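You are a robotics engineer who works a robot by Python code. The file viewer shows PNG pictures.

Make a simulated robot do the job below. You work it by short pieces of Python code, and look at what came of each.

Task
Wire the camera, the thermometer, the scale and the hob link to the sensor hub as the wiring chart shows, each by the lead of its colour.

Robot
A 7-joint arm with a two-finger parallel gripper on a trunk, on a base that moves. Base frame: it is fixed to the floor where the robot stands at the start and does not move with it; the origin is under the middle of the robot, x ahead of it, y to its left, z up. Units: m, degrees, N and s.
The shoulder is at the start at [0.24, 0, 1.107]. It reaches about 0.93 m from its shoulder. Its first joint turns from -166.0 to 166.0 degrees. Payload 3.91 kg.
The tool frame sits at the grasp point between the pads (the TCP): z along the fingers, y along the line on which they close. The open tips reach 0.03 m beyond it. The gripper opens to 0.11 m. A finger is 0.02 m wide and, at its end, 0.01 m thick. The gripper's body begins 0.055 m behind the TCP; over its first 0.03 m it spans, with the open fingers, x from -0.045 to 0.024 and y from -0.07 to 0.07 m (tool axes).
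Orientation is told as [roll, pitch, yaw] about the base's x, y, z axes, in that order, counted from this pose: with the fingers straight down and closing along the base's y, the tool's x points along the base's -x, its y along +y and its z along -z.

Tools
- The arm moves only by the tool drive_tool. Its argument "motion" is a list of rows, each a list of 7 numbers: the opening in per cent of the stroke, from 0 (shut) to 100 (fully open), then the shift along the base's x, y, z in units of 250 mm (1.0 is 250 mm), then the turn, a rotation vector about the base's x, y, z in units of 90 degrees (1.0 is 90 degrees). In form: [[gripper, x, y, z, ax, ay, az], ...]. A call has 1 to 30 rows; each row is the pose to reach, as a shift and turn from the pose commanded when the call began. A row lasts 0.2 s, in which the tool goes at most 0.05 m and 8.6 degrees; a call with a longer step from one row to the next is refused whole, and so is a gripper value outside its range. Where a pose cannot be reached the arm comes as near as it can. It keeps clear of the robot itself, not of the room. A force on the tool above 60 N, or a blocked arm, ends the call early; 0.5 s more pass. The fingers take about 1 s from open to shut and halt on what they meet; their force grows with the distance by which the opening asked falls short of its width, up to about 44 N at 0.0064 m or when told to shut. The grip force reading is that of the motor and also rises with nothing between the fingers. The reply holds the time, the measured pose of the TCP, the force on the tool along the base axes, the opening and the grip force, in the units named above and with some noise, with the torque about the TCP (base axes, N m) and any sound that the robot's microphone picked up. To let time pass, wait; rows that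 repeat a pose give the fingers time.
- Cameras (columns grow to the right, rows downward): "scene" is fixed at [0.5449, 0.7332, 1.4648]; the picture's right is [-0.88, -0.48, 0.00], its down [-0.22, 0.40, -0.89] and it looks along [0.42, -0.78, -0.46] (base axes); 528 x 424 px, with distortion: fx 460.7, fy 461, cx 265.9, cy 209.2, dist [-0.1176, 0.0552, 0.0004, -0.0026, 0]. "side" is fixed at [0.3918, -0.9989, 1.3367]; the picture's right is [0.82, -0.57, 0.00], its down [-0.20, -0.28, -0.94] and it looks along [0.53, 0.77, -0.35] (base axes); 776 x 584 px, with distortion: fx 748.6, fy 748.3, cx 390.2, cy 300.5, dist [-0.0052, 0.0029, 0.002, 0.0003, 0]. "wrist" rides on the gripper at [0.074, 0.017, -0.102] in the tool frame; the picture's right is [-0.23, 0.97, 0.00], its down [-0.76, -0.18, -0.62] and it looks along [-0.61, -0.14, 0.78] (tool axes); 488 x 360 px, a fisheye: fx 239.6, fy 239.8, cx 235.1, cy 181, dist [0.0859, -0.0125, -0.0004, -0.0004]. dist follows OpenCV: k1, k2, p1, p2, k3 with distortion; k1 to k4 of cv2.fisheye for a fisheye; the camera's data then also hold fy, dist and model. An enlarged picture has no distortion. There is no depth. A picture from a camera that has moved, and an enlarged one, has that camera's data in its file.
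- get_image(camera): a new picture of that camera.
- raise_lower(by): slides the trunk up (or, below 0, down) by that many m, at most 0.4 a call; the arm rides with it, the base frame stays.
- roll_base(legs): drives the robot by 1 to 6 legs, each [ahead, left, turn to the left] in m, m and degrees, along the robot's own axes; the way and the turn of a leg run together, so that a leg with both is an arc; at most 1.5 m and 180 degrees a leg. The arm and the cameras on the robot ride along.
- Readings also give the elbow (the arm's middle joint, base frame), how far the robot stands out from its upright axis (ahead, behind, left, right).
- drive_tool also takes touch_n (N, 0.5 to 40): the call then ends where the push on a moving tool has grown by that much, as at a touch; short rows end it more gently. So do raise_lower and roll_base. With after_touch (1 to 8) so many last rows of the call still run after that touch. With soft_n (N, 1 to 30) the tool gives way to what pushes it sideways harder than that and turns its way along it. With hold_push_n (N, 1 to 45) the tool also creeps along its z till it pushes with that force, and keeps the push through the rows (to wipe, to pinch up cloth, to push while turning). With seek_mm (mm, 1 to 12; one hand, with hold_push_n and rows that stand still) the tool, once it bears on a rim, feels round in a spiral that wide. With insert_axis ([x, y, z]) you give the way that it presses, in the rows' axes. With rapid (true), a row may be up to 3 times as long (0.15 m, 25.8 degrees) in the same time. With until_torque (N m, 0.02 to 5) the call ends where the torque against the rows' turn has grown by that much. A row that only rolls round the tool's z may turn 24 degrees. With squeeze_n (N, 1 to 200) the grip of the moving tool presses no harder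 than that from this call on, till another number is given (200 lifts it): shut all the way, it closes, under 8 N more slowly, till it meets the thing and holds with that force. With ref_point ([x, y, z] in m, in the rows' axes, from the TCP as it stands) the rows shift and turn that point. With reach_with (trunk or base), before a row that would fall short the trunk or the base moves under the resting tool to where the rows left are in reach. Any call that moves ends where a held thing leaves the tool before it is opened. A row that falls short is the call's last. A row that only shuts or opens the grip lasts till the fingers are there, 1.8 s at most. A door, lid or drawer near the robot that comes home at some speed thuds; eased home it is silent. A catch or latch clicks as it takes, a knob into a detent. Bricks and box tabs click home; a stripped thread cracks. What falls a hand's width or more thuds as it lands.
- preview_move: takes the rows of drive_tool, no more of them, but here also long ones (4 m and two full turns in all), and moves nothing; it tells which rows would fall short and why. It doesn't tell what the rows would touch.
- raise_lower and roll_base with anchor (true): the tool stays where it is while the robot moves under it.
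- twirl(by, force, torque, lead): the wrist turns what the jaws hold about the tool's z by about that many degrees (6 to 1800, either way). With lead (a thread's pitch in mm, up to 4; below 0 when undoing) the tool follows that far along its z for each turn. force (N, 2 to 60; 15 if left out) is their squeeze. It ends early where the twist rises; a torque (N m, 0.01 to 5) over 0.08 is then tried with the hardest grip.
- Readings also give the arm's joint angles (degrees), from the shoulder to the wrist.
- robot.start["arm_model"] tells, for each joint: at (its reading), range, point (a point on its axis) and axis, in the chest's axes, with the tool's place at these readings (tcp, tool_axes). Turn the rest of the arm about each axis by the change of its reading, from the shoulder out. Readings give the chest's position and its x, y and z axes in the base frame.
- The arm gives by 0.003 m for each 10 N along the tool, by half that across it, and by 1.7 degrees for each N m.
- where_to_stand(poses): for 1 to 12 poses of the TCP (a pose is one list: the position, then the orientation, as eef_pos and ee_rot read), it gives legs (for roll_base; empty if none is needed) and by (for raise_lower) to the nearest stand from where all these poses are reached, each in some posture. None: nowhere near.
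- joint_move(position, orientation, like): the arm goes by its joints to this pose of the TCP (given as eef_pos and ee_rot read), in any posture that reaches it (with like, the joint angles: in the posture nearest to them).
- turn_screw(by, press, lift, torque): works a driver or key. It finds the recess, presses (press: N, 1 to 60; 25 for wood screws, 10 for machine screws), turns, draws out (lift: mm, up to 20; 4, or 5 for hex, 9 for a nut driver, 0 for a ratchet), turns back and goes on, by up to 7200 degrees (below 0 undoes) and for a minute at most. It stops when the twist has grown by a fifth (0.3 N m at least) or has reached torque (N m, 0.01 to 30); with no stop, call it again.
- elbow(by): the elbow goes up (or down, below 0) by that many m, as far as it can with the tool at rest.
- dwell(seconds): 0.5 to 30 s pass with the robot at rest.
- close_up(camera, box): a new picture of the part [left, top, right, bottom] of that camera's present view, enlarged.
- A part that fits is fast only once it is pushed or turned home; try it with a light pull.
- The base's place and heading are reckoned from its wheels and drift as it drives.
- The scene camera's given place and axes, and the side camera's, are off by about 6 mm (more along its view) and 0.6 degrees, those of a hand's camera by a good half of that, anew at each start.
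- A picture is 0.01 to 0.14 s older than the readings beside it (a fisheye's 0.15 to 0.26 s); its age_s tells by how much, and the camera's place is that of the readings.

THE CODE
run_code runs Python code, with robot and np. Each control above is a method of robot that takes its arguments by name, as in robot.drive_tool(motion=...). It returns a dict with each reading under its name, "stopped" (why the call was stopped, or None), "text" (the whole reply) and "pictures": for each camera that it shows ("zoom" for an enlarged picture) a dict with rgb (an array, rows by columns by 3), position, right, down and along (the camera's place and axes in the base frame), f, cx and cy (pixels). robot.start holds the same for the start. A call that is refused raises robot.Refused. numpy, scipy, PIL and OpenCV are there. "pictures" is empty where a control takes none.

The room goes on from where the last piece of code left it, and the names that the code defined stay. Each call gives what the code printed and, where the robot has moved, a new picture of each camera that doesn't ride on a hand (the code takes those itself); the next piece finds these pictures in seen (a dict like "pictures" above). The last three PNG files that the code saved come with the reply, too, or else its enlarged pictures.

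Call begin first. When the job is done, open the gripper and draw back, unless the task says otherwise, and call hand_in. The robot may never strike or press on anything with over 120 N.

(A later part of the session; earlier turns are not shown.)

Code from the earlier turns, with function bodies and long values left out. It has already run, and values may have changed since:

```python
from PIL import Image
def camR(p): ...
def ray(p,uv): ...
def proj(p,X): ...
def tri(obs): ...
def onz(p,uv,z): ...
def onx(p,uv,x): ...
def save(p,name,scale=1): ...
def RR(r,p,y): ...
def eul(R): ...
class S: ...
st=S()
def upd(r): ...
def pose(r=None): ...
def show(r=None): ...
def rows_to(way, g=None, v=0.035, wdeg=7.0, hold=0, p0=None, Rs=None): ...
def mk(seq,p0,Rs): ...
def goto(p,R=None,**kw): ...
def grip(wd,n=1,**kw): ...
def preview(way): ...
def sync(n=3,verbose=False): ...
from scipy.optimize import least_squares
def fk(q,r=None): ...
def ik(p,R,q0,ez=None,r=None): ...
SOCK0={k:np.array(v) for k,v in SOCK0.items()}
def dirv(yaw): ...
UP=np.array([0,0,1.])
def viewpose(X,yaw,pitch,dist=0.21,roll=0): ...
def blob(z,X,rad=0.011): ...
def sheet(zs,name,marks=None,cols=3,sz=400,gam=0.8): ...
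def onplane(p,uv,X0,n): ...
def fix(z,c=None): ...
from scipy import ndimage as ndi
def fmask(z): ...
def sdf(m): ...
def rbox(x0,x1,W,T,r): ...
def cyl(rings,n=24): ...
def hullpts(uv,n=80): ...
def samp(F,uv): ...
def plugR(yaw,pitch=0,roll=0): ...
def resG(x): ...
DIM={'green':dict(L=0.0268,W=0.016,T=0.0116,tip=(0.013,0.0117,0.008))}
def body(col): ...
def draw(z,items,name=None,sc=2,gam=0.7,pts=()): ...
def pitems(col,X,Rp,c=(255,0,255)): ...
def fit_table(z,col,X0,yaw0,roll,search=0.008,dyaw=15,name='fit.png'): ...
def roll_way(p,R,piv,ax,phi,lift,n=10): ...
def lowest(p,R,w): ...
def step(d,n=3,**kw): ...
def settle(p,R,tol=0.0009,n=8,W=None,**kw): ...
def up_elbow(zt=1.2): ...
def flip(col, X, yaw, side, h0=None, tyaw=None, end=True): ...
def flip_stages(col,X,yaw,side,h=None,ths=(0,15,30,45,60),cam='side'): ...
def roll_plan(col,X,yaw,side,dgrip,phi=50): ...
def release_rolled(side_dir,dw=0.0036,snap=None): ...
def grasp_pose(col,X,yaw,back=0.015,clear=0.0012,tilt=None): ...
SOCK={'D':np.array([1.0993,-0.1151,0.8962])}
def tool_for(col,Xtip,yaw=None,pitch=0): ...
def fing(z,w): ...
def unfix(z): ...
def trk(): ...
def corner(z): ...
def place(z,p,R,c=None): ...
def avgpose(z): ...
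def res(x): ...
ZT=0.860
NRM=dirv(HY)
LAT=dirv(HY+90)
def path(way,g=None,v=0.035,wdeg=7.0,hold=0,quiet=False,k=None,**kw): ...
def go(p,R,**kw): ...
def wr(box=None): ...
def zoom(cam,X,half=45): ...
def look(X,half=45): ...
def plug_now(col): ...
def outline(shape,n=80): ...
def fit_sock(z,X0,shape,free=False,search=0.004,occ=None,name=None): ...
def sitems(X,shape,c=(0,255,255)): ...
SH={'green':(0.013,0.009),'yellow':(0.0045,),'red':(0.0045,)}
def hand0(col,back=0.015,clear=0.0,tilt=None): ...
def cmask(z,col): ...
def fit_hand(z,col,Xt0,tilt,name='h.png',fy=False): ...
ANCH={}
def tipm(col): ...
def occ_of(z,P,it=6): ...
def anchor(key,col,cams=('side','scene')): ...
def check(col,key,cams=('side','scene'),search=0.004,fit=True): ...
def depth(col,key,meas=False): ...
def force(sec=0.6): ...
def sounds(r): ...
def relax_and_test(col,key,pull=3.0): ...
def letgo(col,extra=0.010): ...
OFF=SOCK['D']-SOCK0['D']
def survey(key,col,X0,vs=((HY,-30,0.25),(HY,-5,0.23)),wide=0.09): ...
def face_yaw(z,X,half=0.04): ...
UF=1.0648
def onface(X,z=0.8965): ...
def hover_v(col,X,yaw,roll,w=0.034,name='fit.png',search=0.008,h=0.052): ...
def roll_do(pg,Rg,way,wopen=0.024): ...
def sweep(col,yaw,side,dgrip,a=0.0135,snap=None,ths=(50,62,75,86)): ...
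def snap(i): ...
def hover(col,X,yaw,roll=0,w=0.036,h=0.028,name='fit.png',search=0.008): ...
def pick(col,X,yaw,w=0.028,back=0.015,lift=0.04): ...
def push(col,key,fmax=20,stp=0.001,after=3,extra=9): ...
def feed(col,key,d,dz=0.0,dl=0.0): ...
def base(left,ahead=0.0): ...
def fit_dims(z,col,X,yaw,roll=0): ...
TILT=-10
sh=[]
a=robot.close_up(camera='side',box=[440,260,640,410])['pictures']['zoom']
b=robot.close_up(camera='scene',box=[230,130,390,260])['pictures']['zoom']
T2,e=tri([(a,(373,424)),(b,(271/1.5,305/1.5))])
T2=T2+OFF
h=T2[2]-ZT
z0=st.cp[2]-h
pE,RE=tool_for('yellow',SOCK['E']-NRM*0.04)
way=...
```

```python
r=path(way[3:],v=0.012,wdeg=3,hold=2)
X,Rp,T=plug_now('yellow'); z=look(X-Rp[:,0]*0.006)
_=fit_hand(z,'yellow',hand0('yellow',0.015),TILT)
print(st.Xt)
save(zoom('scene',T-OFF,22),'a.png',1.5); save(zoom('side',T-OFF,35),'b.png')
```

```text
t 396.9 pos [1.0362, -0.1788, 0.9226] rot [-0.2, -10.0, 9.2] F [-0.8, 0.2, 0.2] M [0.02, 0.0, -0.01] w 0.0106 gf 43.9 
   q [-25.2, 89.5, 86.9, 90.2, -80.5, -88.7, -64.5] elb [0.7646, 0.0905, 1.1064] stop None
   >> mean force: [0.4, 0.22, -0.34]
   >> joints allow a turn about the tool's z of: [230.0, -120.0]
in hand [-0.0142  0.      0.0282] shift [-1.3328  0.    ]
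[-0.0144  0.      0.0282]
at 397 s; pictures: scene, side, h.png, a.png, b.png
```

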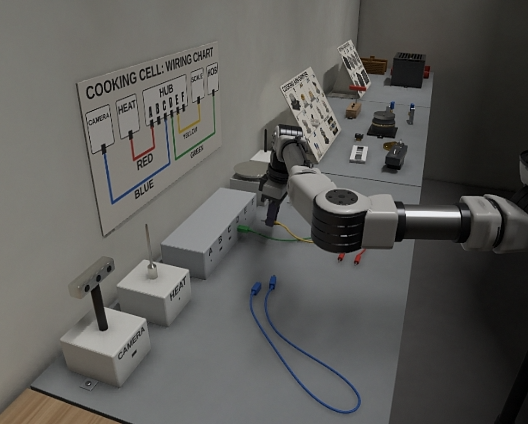

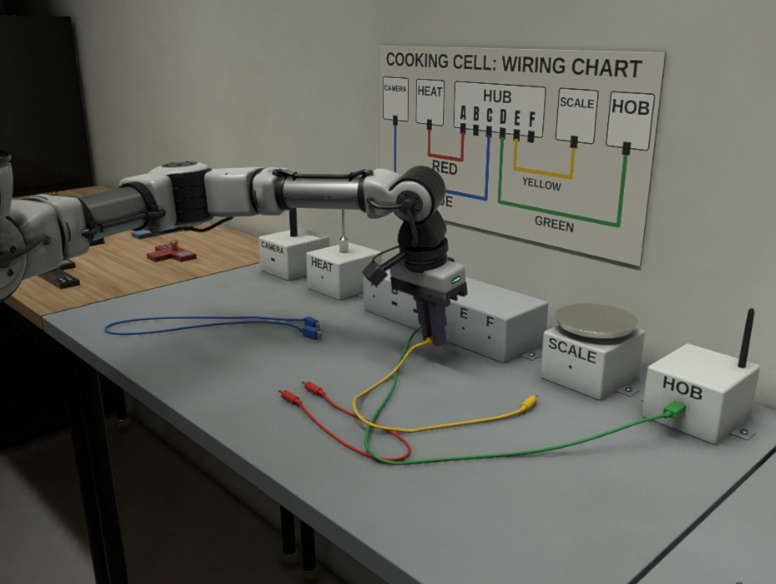

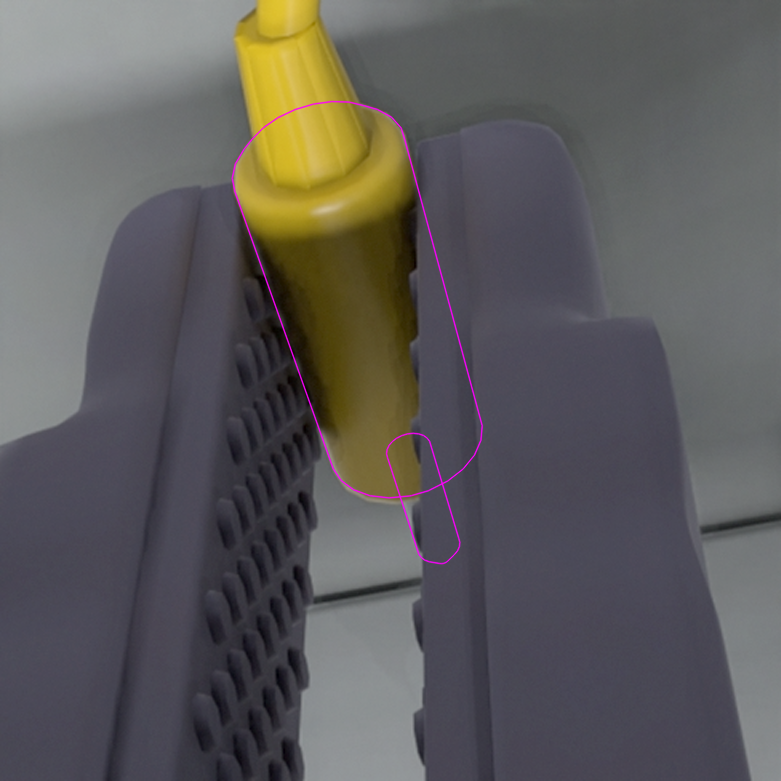

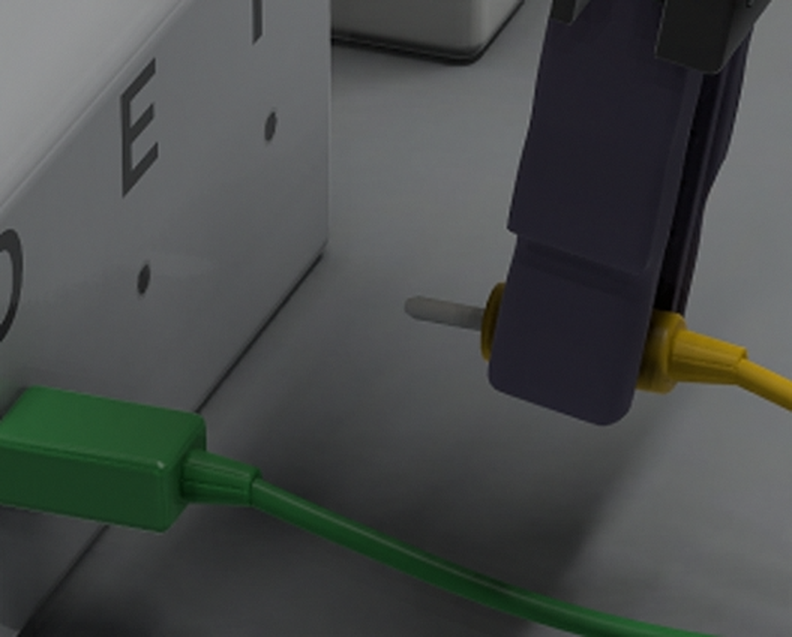

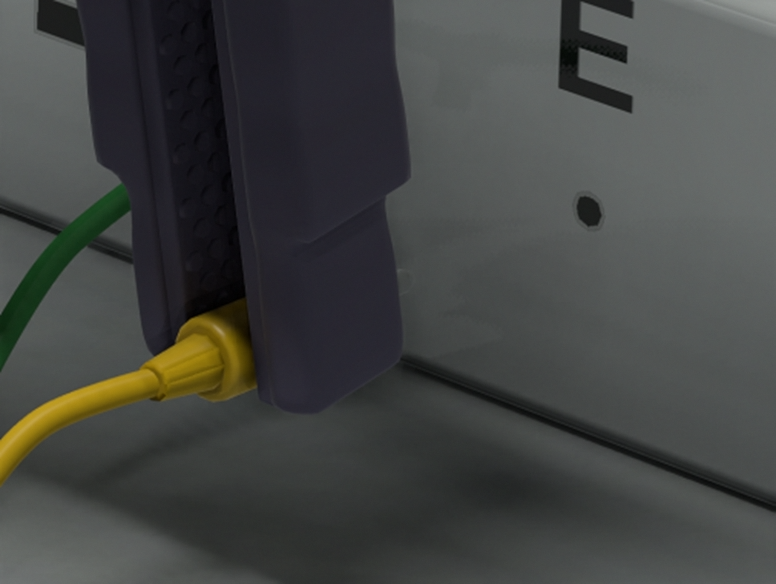

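```python
ZS=0.8965
def locate(col,key,gap=0.014,left=0.007,search=0.007):
    p,R=tool_for(col,SOCK[key]-NRM*gap+LAT*left); go(p,R,v=0.008,touch_n=3)
    z=look(SOCK[key],28)
    Xs,x,sc=fit_sock(z,SOCK[key],SH[col],search=search)
    Xn=onz(z,proj(z,Xs),ZS); dd=Xn-SOCK[key]
    print(key,'moved by ahead %.1f left %.1f mm, score %.0f'%(dd@NRM*1000,dd@LAT*1000,sc))
    draw(z,sitems(Xn,SH[col]),'loc.png',sc=1.4,gam=0.6)
    return Xn
Xn=locate('yellow','E',gap=0.02)
```

```text
E moved by ahead -7.7 left 3.7 mm, score 1
at 399 s; pictures: scene, side, loc.png
```

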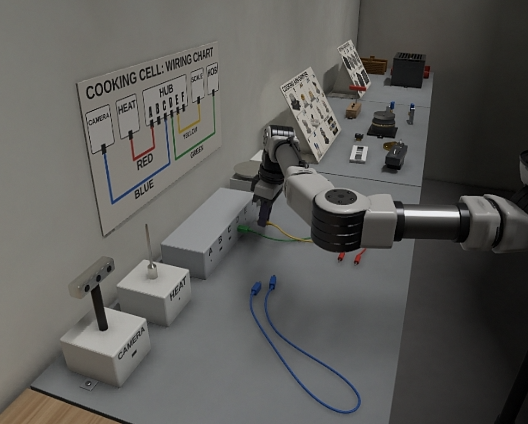

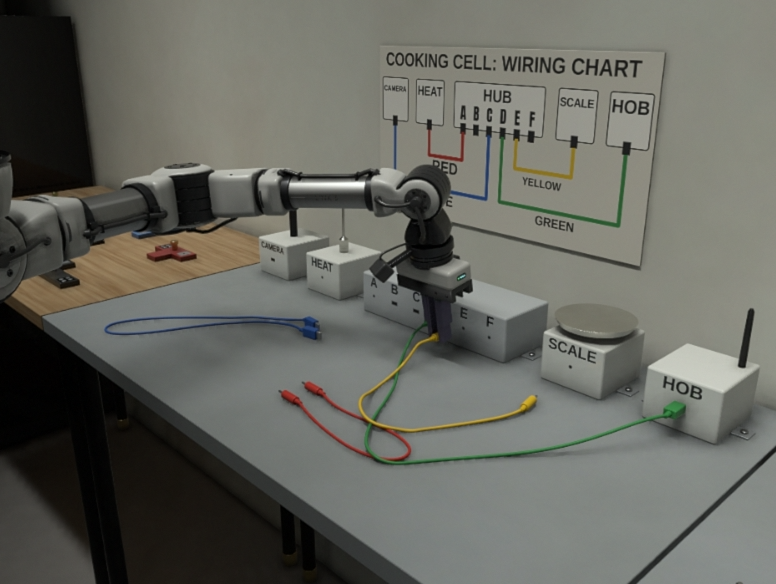

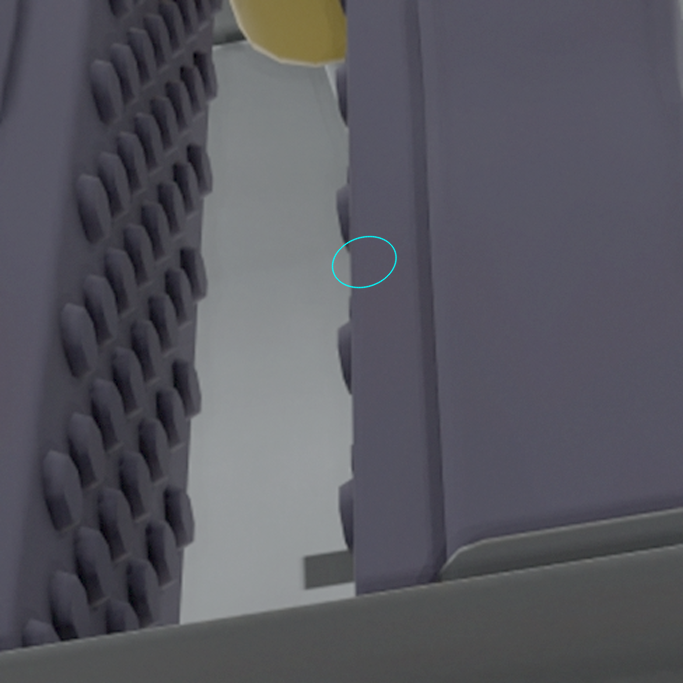

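```python
def locate(col,key,gap=0.014,left=0.007,search=0.006,look_off=0.0):
    p,R=tool_for(col,SOCK[key]-NRM*gap+LAT*left); go(p,R,v=0.008,touch_n=3)
    z=look(SOCK[key]+LAT*look_off,28)
    Xs,x,sc=fit_sock(z,SOCK[key]+LAT*look_off,SH[col],search=search)
    Xn=onz(z,proj(z,Xs),ZS); dd=Xn-SOCK[key]
    print(key,'moved by ahead %.1f left %.1f mm, score %.0f'%(dd@NRM*1000,dd@LAT*1000,sc))
    draw(z,sitems(Xn,SH[col]),'loc.png',sc=1.4,gam=0.6)
    return Xn
Xn=locate('yellow','E',gap=0.02,left=0.014,look_off=0.003)
```

```text
E moved by ahead 1.2 left 3.9 mm, score 39
at 401 s; pictures: scene, side, loc.png
```

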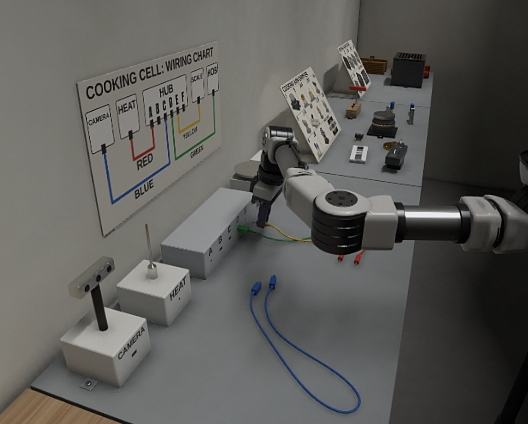

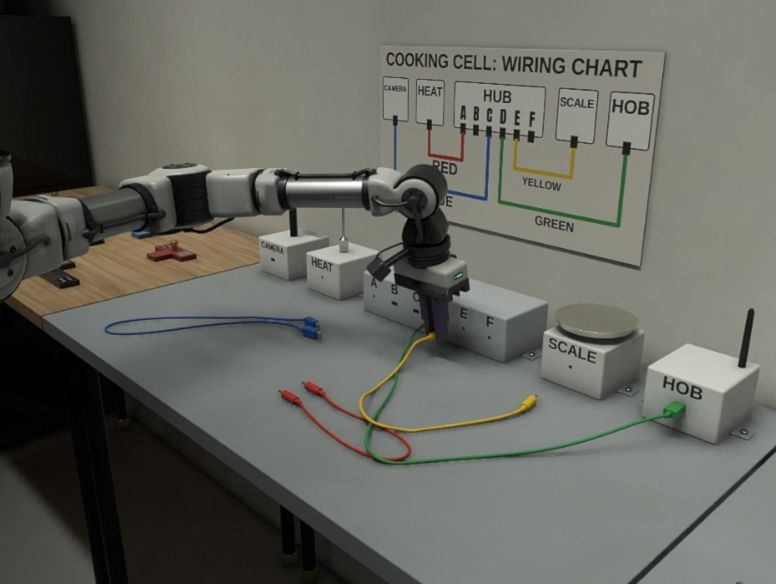

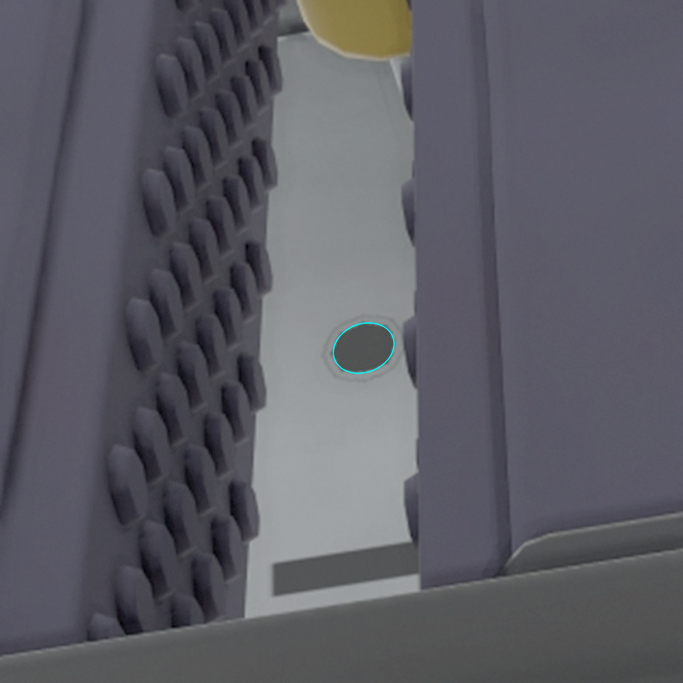

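```python
DR=Xn-SOCK['E']; 
for k in SOCK: SOCK[k]=SOCK[k]+DR
OFF=OFF+DR; UF=UF+DR@NRM
DIM['yellow']['tip']=(0.014,0.0035); DIM['red']['tip']=(0.014,0.0035)
p,R=tool_for('yellow',SOCK['E']-NRM*0.005); go(p,R,v=0.006,touch_n=3,k=0)
Xs,d=check('yellow','E',fit=False)
```

```text
socket - tip: ahead 5.0 left 0.00 up 0.00 mm (score 0)
at 403 s; pictures: scene, side, chk.png, chk2.png
```

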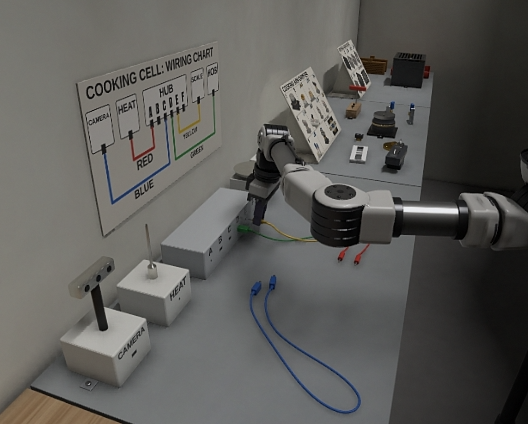

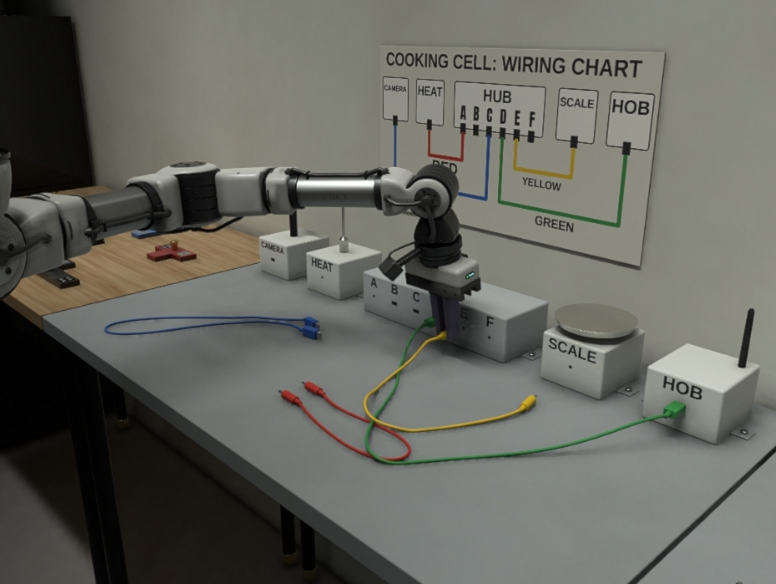

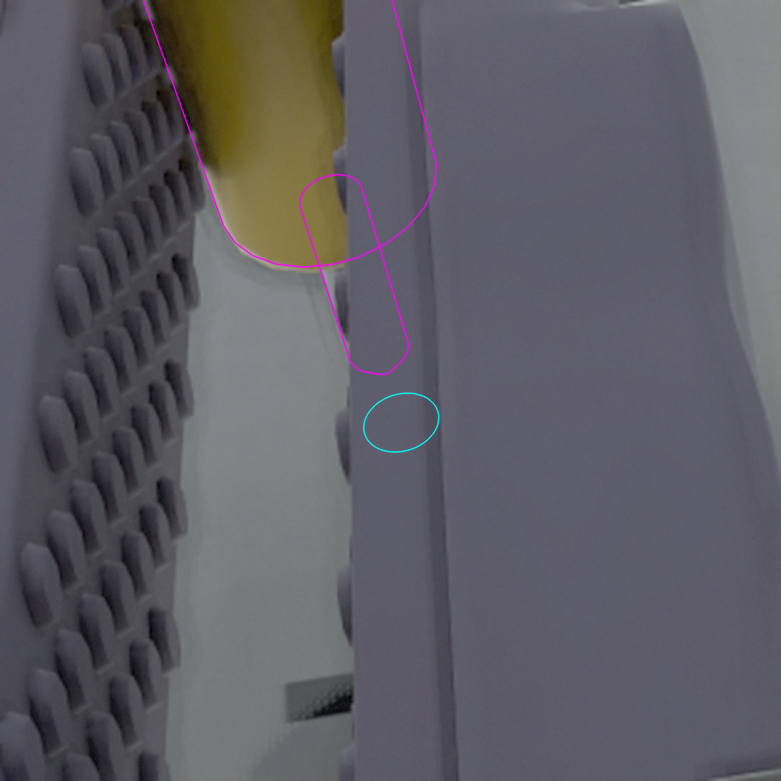

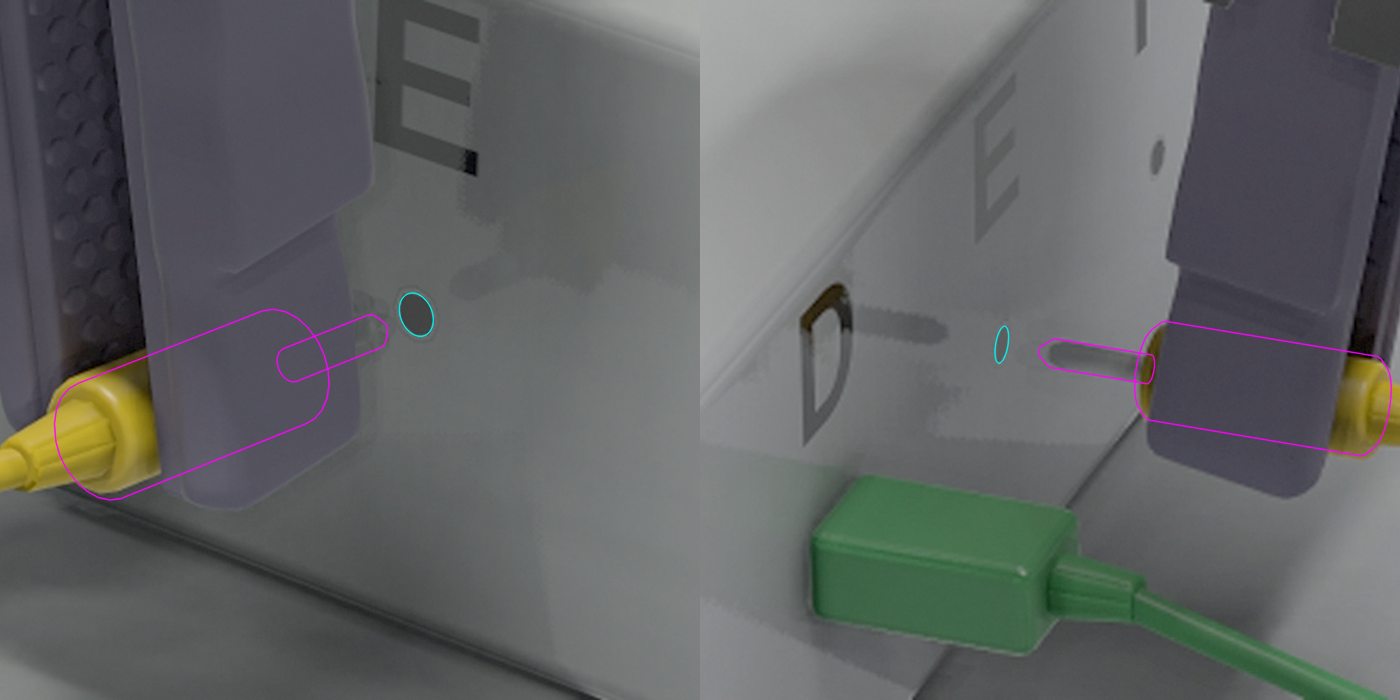

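```python
dp=feed('yellow','E',d,dl=-0.0005)
if dp>3.5: ok=push('yellow','E')
_=check('yellow','E',fit=False)
```

```text
fed to 9.9 9.9 [-0.1  0.1  0. ] ["stopped in row 16: the force on the tool changed by as much as was asked; the commanded pose now lies on the row's line, as far along as the tool got"]
depth 10.9 9.8 F [-2.7 -0.1 -0.1] []
depth 11.9 10.2 F [-5.8  0.7  0.4] []
depth 12.9 8.6 F [-7.   1.7  0. ] []
depth 13.9 9.2 F [-8.7  0.9 -0.3] []
depth 14.9 11.4 F [-9.9  0.9 -0.1] []
depth 15.9 12.7 F [-9.7  1.6 -0. ] []
depth 16.9 14.1 F [-8.9  0.5 -0.2] ['heard: snap']
depth 17.9 14.0 F [-9.1  0.2  0.2] []
depth 18.9 14.5 F [-10.3   0.9   0.1] []
depth 19.9 15.0 F [-11.6   1.2   0.1] []
socket - tip: ahead -19.9 left 0.50 up 0.00 mm (score 0)
at 417 s; pictures: scene, side, chk.png, chk2.png
```

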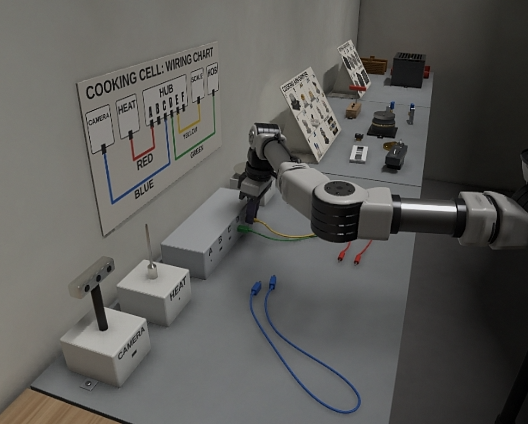

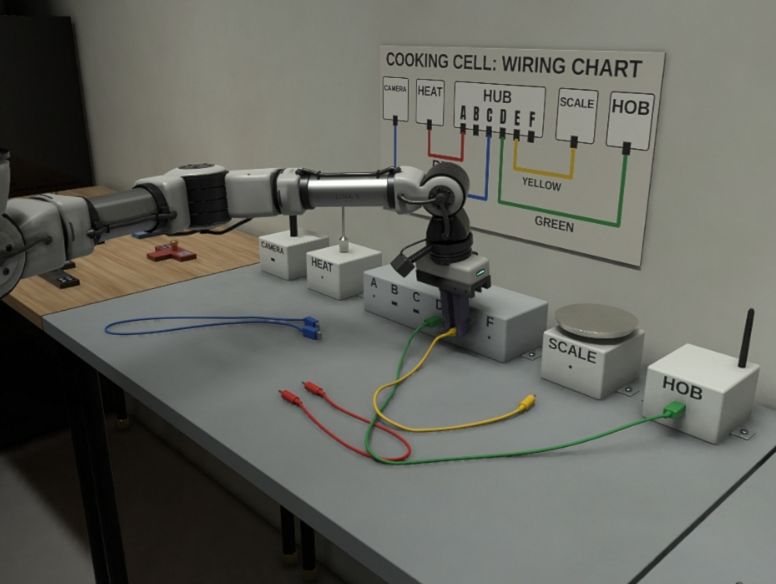

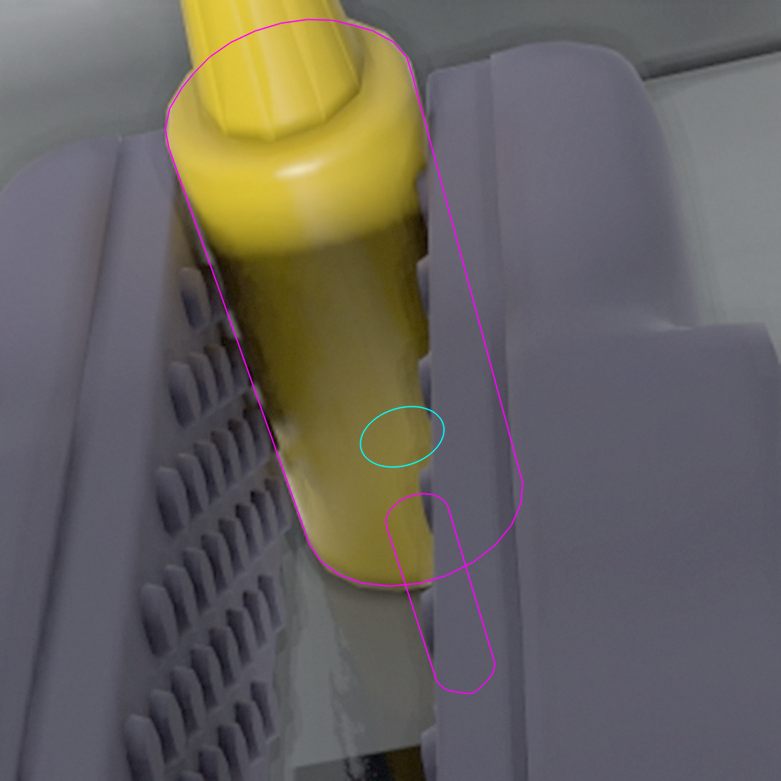

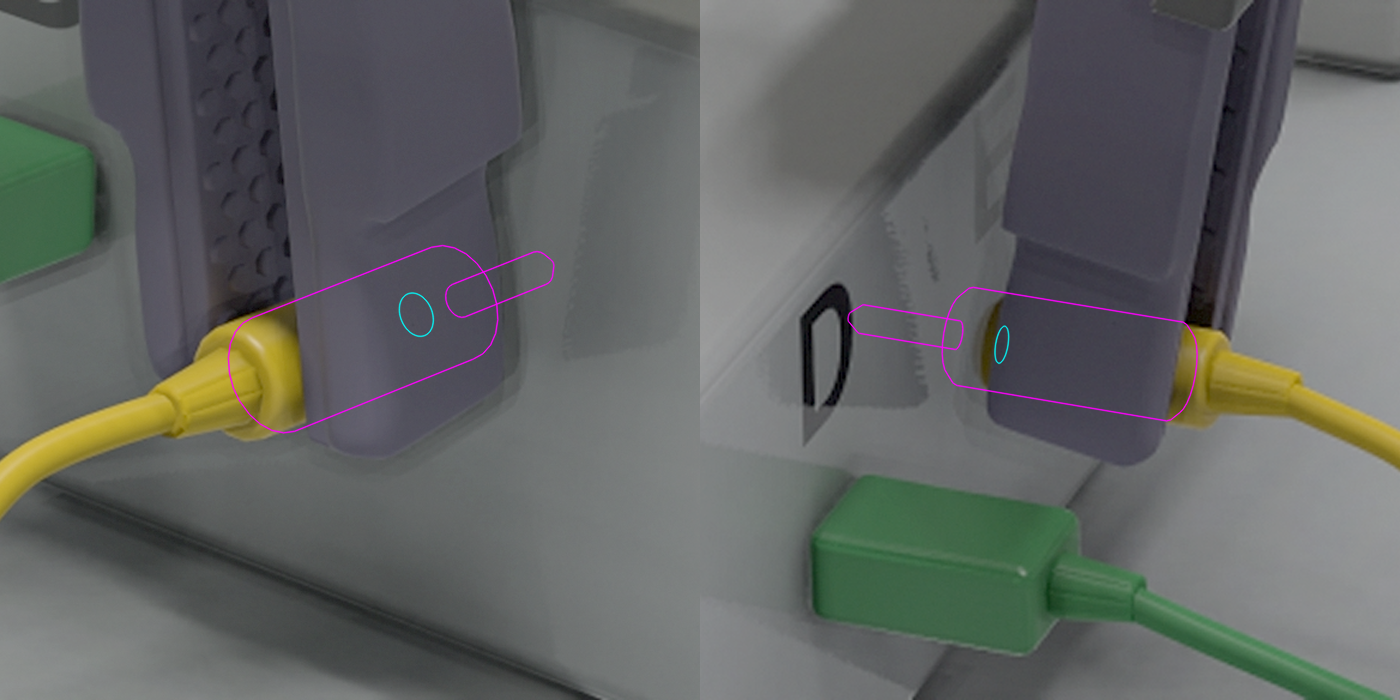

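```python
def last_push(col,key,f=13.5,n=2):
    for i in range(n):
        F=force()
        if -F[0]>f: break
        r=path([(st.cp+NRM*0.001,st.cR)],hold=3,quiet=True,k=0); print('last',depth(col,key,True),force(),sounds(r))
last_push('yellow','E')
relax_and_test('yellow','E',pull=2.5)
letgo('yellow')
upd(robot.dwell(seconds=1))
save(zoom('side',SOCK0['E']-NRM*0.015,45),'b.png')
a=robot.close_up(camera='side',box=[480,370,570,437])['pictures']['zoom']; save(a,'a.png')
m=cmask(a,'yellow'); er=ndi.binary_erosion(m,iterations=22); yy,xx=np.nonzero(er); print(xx.mean(),yy.mean())
c=onz(a,(xx.mean(),yy.mean()),0.8665-OFF[2]+0.002)+OFF; print(c)
```

```text
last 15.0 [-14.1   1.3   1.8] []
relaxed 16.0 14.7 [-0.4 -0.6 -0.7]
pull 15.4 14.6 [ 1.6 -2.  -0. ] []
pull 14.8 14.6 [ 4.3 -2.6 -1.5] []
reseat 14.8 [-8.1 -0.6 -0.2] []
ease 14.7 [-2.4 -0.6 -0.5]
open 0.0203 []
None []
403.1943515421776 289.2302118171683
[ 1.0559 -0.3621  0.8685]
at 433 s; pictures: scene, side, b.png, a.png
```

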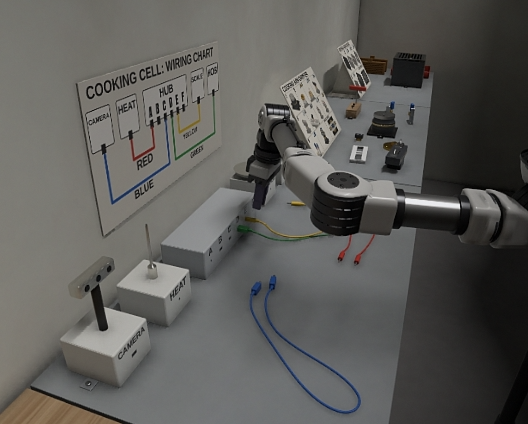

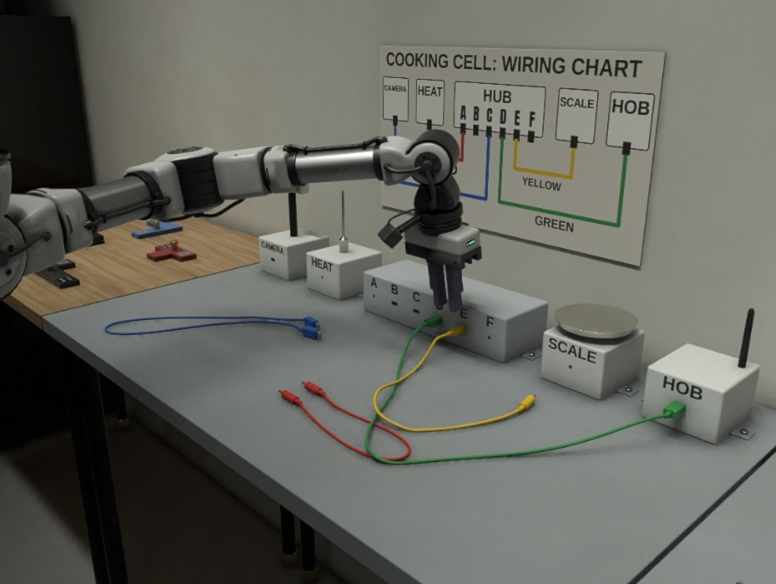

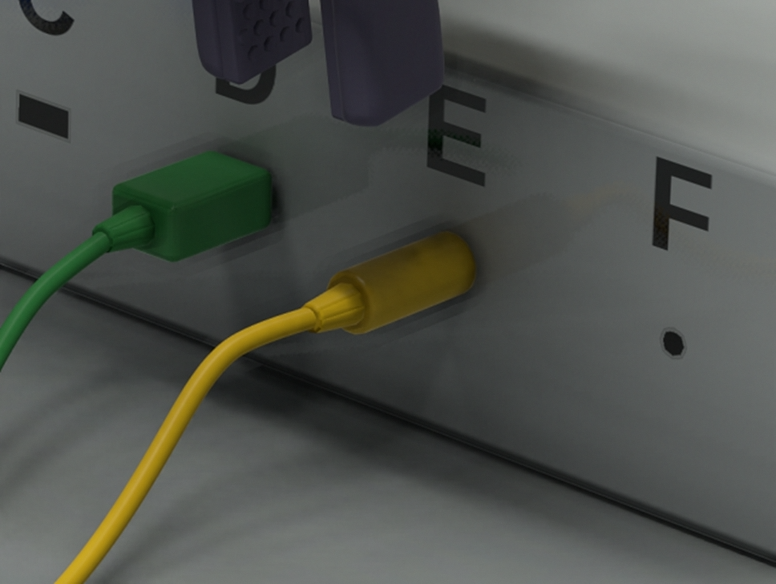

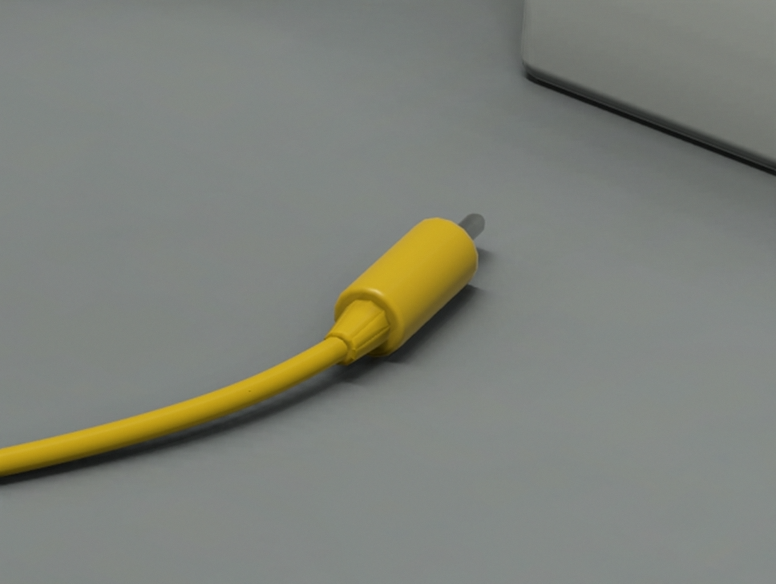

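```python
tp_,bk_=[onz(a,u,0.8635)+OFF for u in((481,218),(345,346))]
yy2=np.degrees(np.arctan2(*(tp_-bk_)[[1,0]])); Y2=tp_-dirv(yy2)*0.014; Y2[2]=0.866; print(Y2,yy2)
p,R=grasp_pose('yellow',Y2,yy2)
path([(st.cp-NRM*0.03+UP*0.02,st.cR),(p+UP*0.08,R)],quiet=True,g=0.036/0.11*100)
Y2,yy2=hover('yellow',Y2,yy2,search=0.012); show()
```

```text
[ 1.0704 -0.3563  0.866 ] 21.533400592194685
yellow front [ 1.0705 -0.3581  0.866 ] yaw 20.9 median px 1.77
t 437.0 pos [1.0479, -0.3644, 0.9194] rot [0.2, -10.1, 21.6] F [-0.4, -1.1, -0.1] M [-0.02, -0.02, 0.01] w 0.0356 gf 0.1 
   q [2.9, 88.5, 87.1, 68.7, -77.6, -91.2, -83.3] elb [0.8155, -0.0786, 1.1074] stop None
   >> mean force: [0.2, 0.09, -0.27]
at 437 s; pictures: scene, side, fit.png
```

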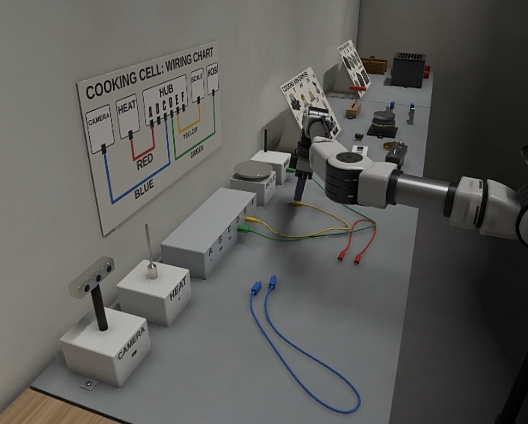

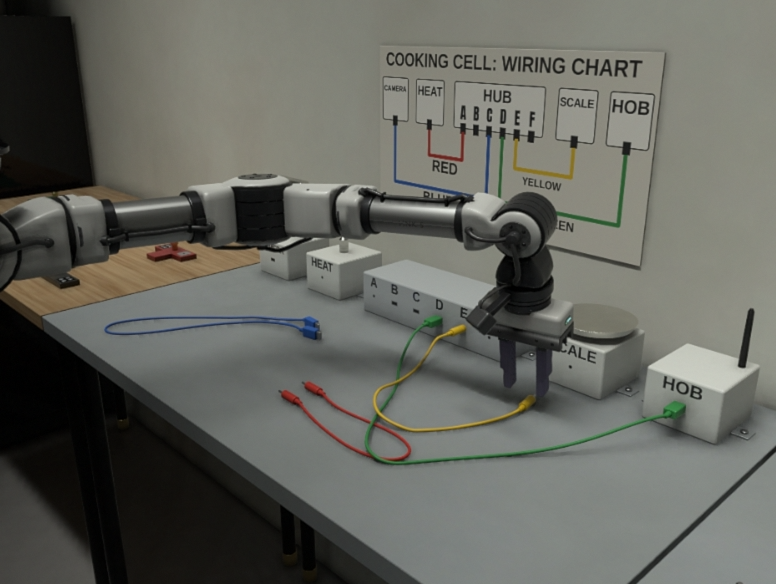

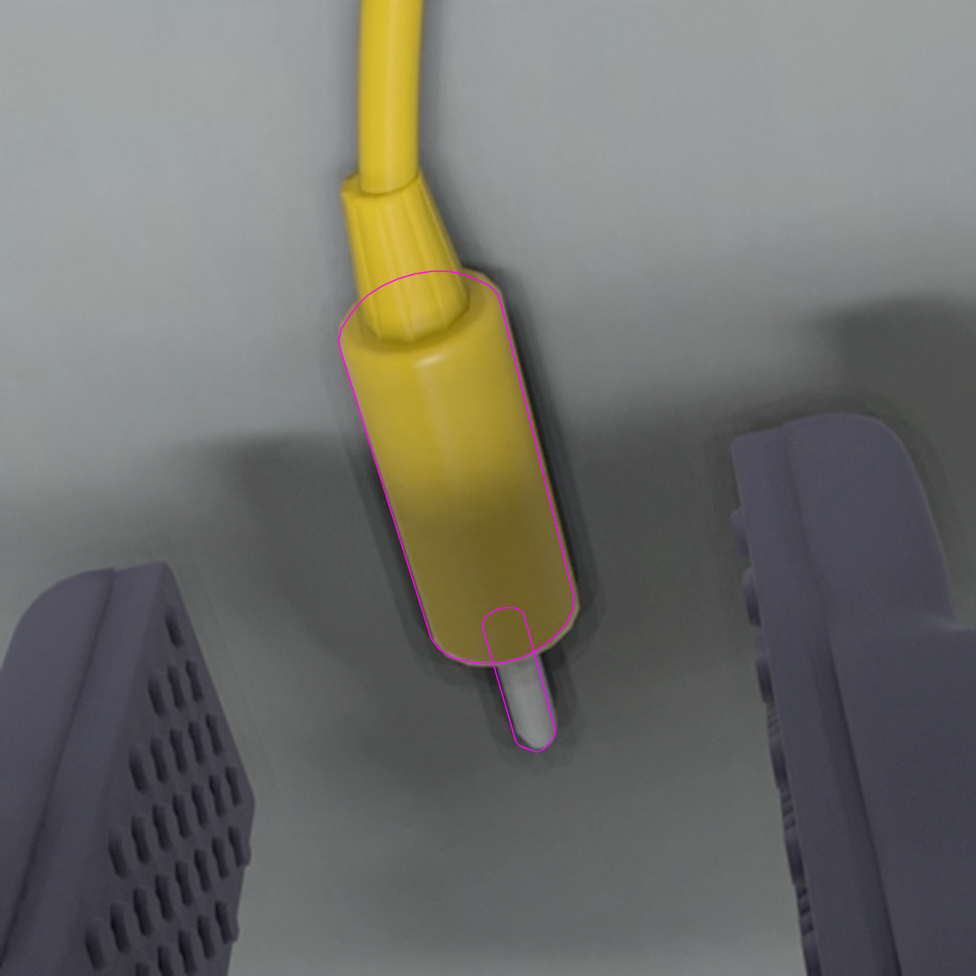

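```python
up_elbow(1.16)
if pick('yellow',Y2,yy2,w=0.024,back=0.016,lift=0.03):
    p,R=tool_for('yellow',SOCK['scale']+NRM*0.022); preview([(p,R)]); print(ik(p,R,st.last['joint angles'],1.14))
    SOCK['scale']=locate('yellow','scale',gap=0.015,left=0.010)
    p,R=tool_for('yellow',SOCK['scale']-NRM*0.005); go(p,R,v=0.006,touch_n=3,k=0)
    Xs,d=check('yellow','scale',fit=False); save(np.asarray(Image.open('loc.png')),'loc2.png')
```

```text
elbow [0.8132, -0.0779, 1.1222] [2.8, 88.2, 89.6, 68.7, -78.1, -88.7, -83.7] None
touch True z 0.8917 aim 0.8913
held 0.0103 43.5
None 0.0103
in hand [-0.0163  0.      0.0285] shift [-0.2036  0.    ]
every row is in reach
(array([ 12.9,  91.3,  95.9,  41.1, -87.1, -81.2, -54.5]), 0.0, array([ 0.809, -0.141,  1.139]))
scale moved by ahead 0.1 left -0.0 mm, score 28
socket - tip: ahead 5.0 left -0.00 up 0.00 mm (score 0)
at 449 s; pictures: scene, side, chk.png, chk2.png, loc2.png
```

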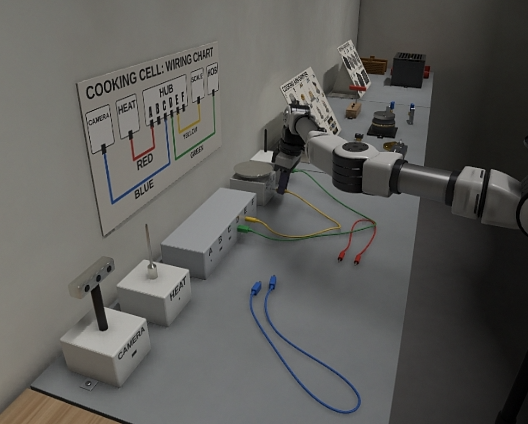

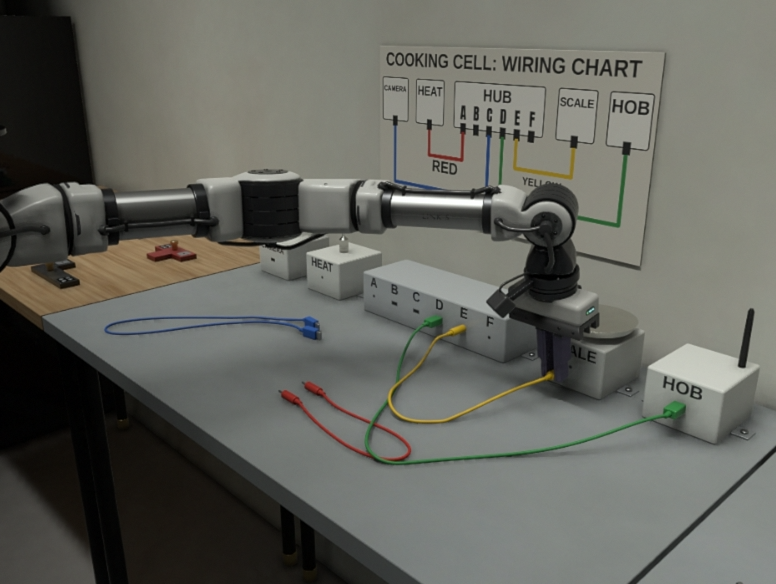

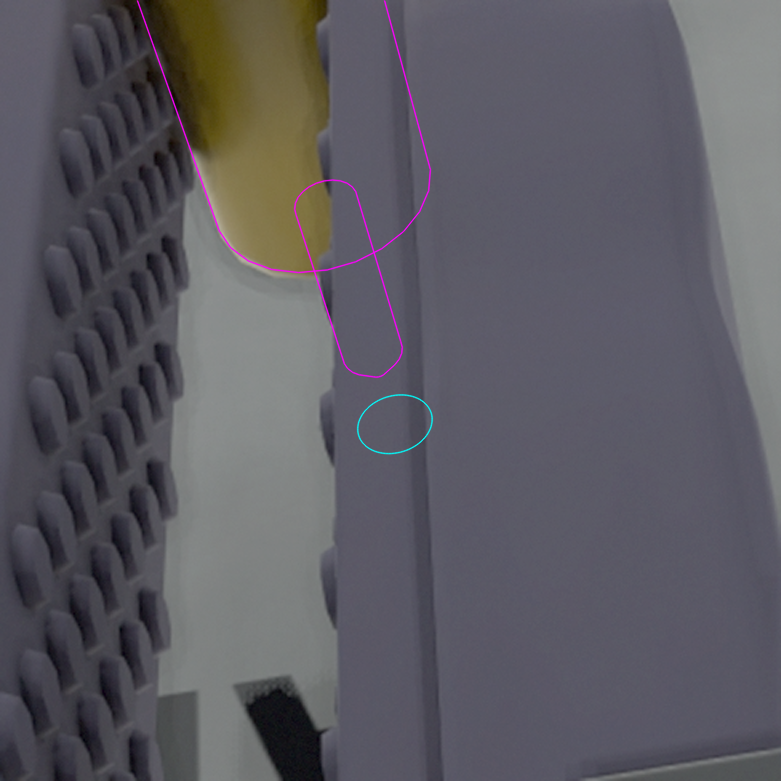

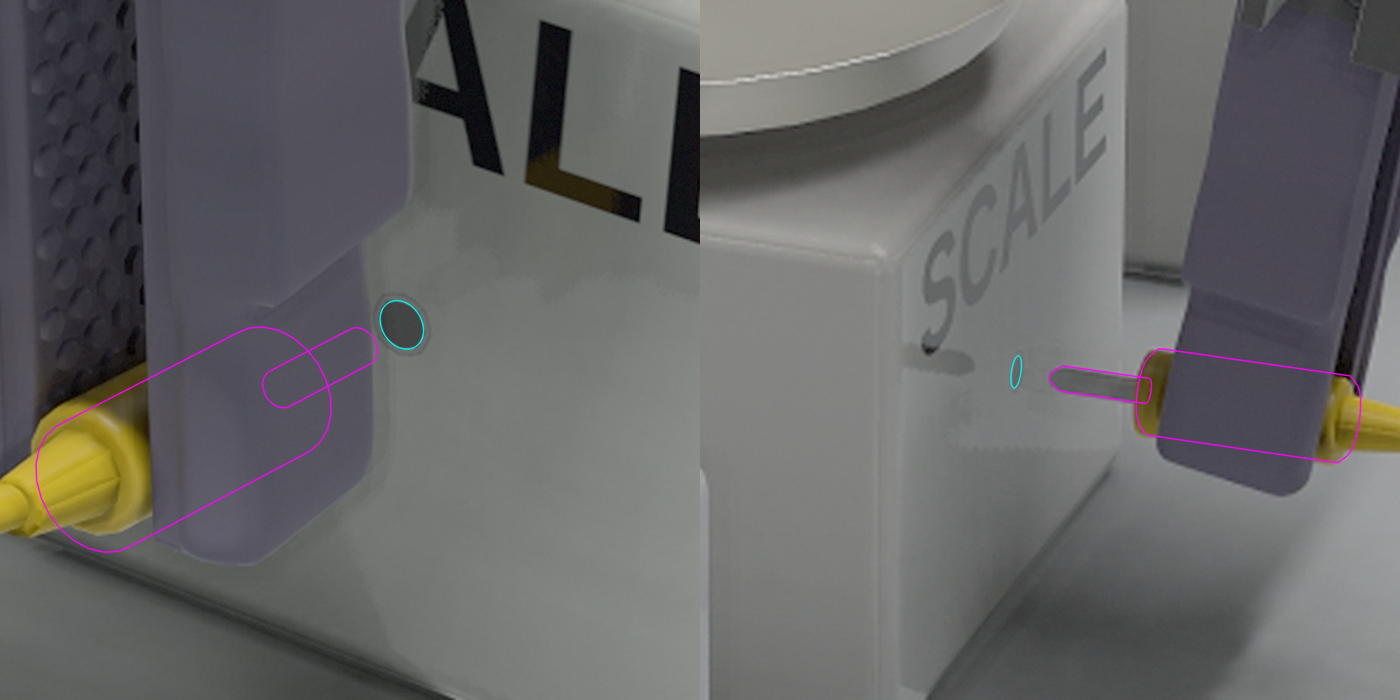

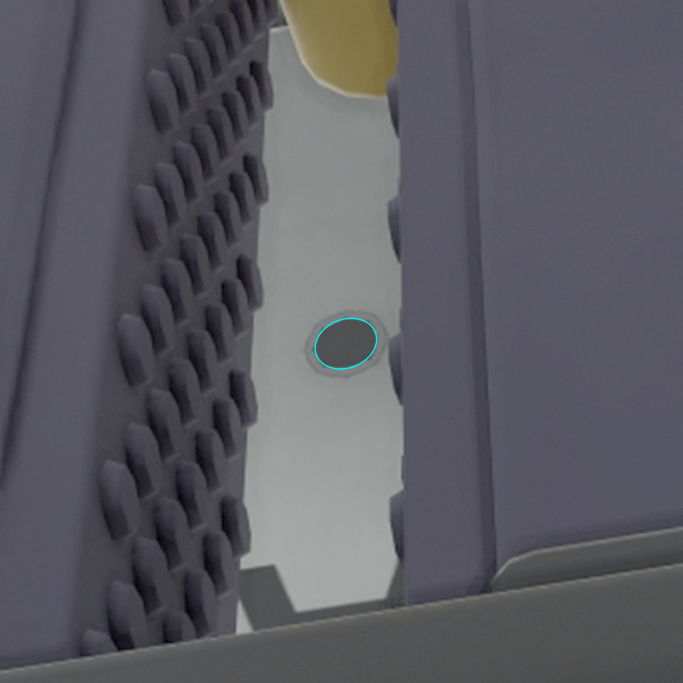

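```python
def relief(col):
    L=DIM[col]['L']; return cyl([(-L,0.0042),(-L-0.012,0.0036),(-L-0.02,0.004)])
def fixed_offset(col,key,Xs,cams=('side','scene')):
    X,Rp,T=plug_now(col); B=body(col)@Rp.T; data=[]
    for c in cams:
        z=st.chk[1][c]; X0=X-Xs+ANCH[key,c]
        occ=np.maximum(ndi.binary_dilation(fmask(z),iterations=5).astype(float),occ_of(z,relief(col)@Rp.T+X0,4))
        occ=np.maximum(occ,occ_of(z,tipm(col)@Rp.T+X0,2)*(c=='scene'))
        data.append((z,X0,sdf(cmask(z,col)),occ,np.linalg.norm(X0-z['position'])/z['f']*1000))
    Bm=np.array([NRM,LAT,UP]).T
    def f(x,W=None):
        us=[hullpts(proj(z,B+X0+Bm@x/1000),160)[0] for z,X0,F,occ,s in data]
        if W is None: return [(1-samp(d[3],u))*((u>1).all(1)&(u[:,0]<d[2].shape[1]-2)&(u[:,1]<d[2].shape[0]-2)) for d,u in zip(data,us)]
        return np.concatenate([samp(d[2],u)*w*d[4] for d,u,w in zip(data,us,W)]+[x*0.05])
    x=np.zeros(3)
    for fs in(0.6,0.25,0.15):
        W=f(x); x=least_squares(f,x,args=(W,),loss='cauchy',f_scale=fs,diff_step=None,x_scale=1,jac='3-point').x
    print('real - model (ahead,left,up) mm',x.round(2),[int(w.sum()) for w in W])
    ims=[]
    for z,X0,F,occ,s in data:
        im=draw(z,pitems(col,X0+Bm@x/1000,Rp),sc=700/z['rgb'].shape[0],gam=0.6); m=(im.shape[1]-700)//2; ims.append(im[:700,m:m+700])
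    save(np.hstack(ims),'off.png')
    return x
xo=fixed_offset('yellow','scale',Xs)
```

```text
real - model (ahead,left,up) mm [-0.04  1.69  0.5 ] [41, 23]
at 449 s; pictures: off.png
```

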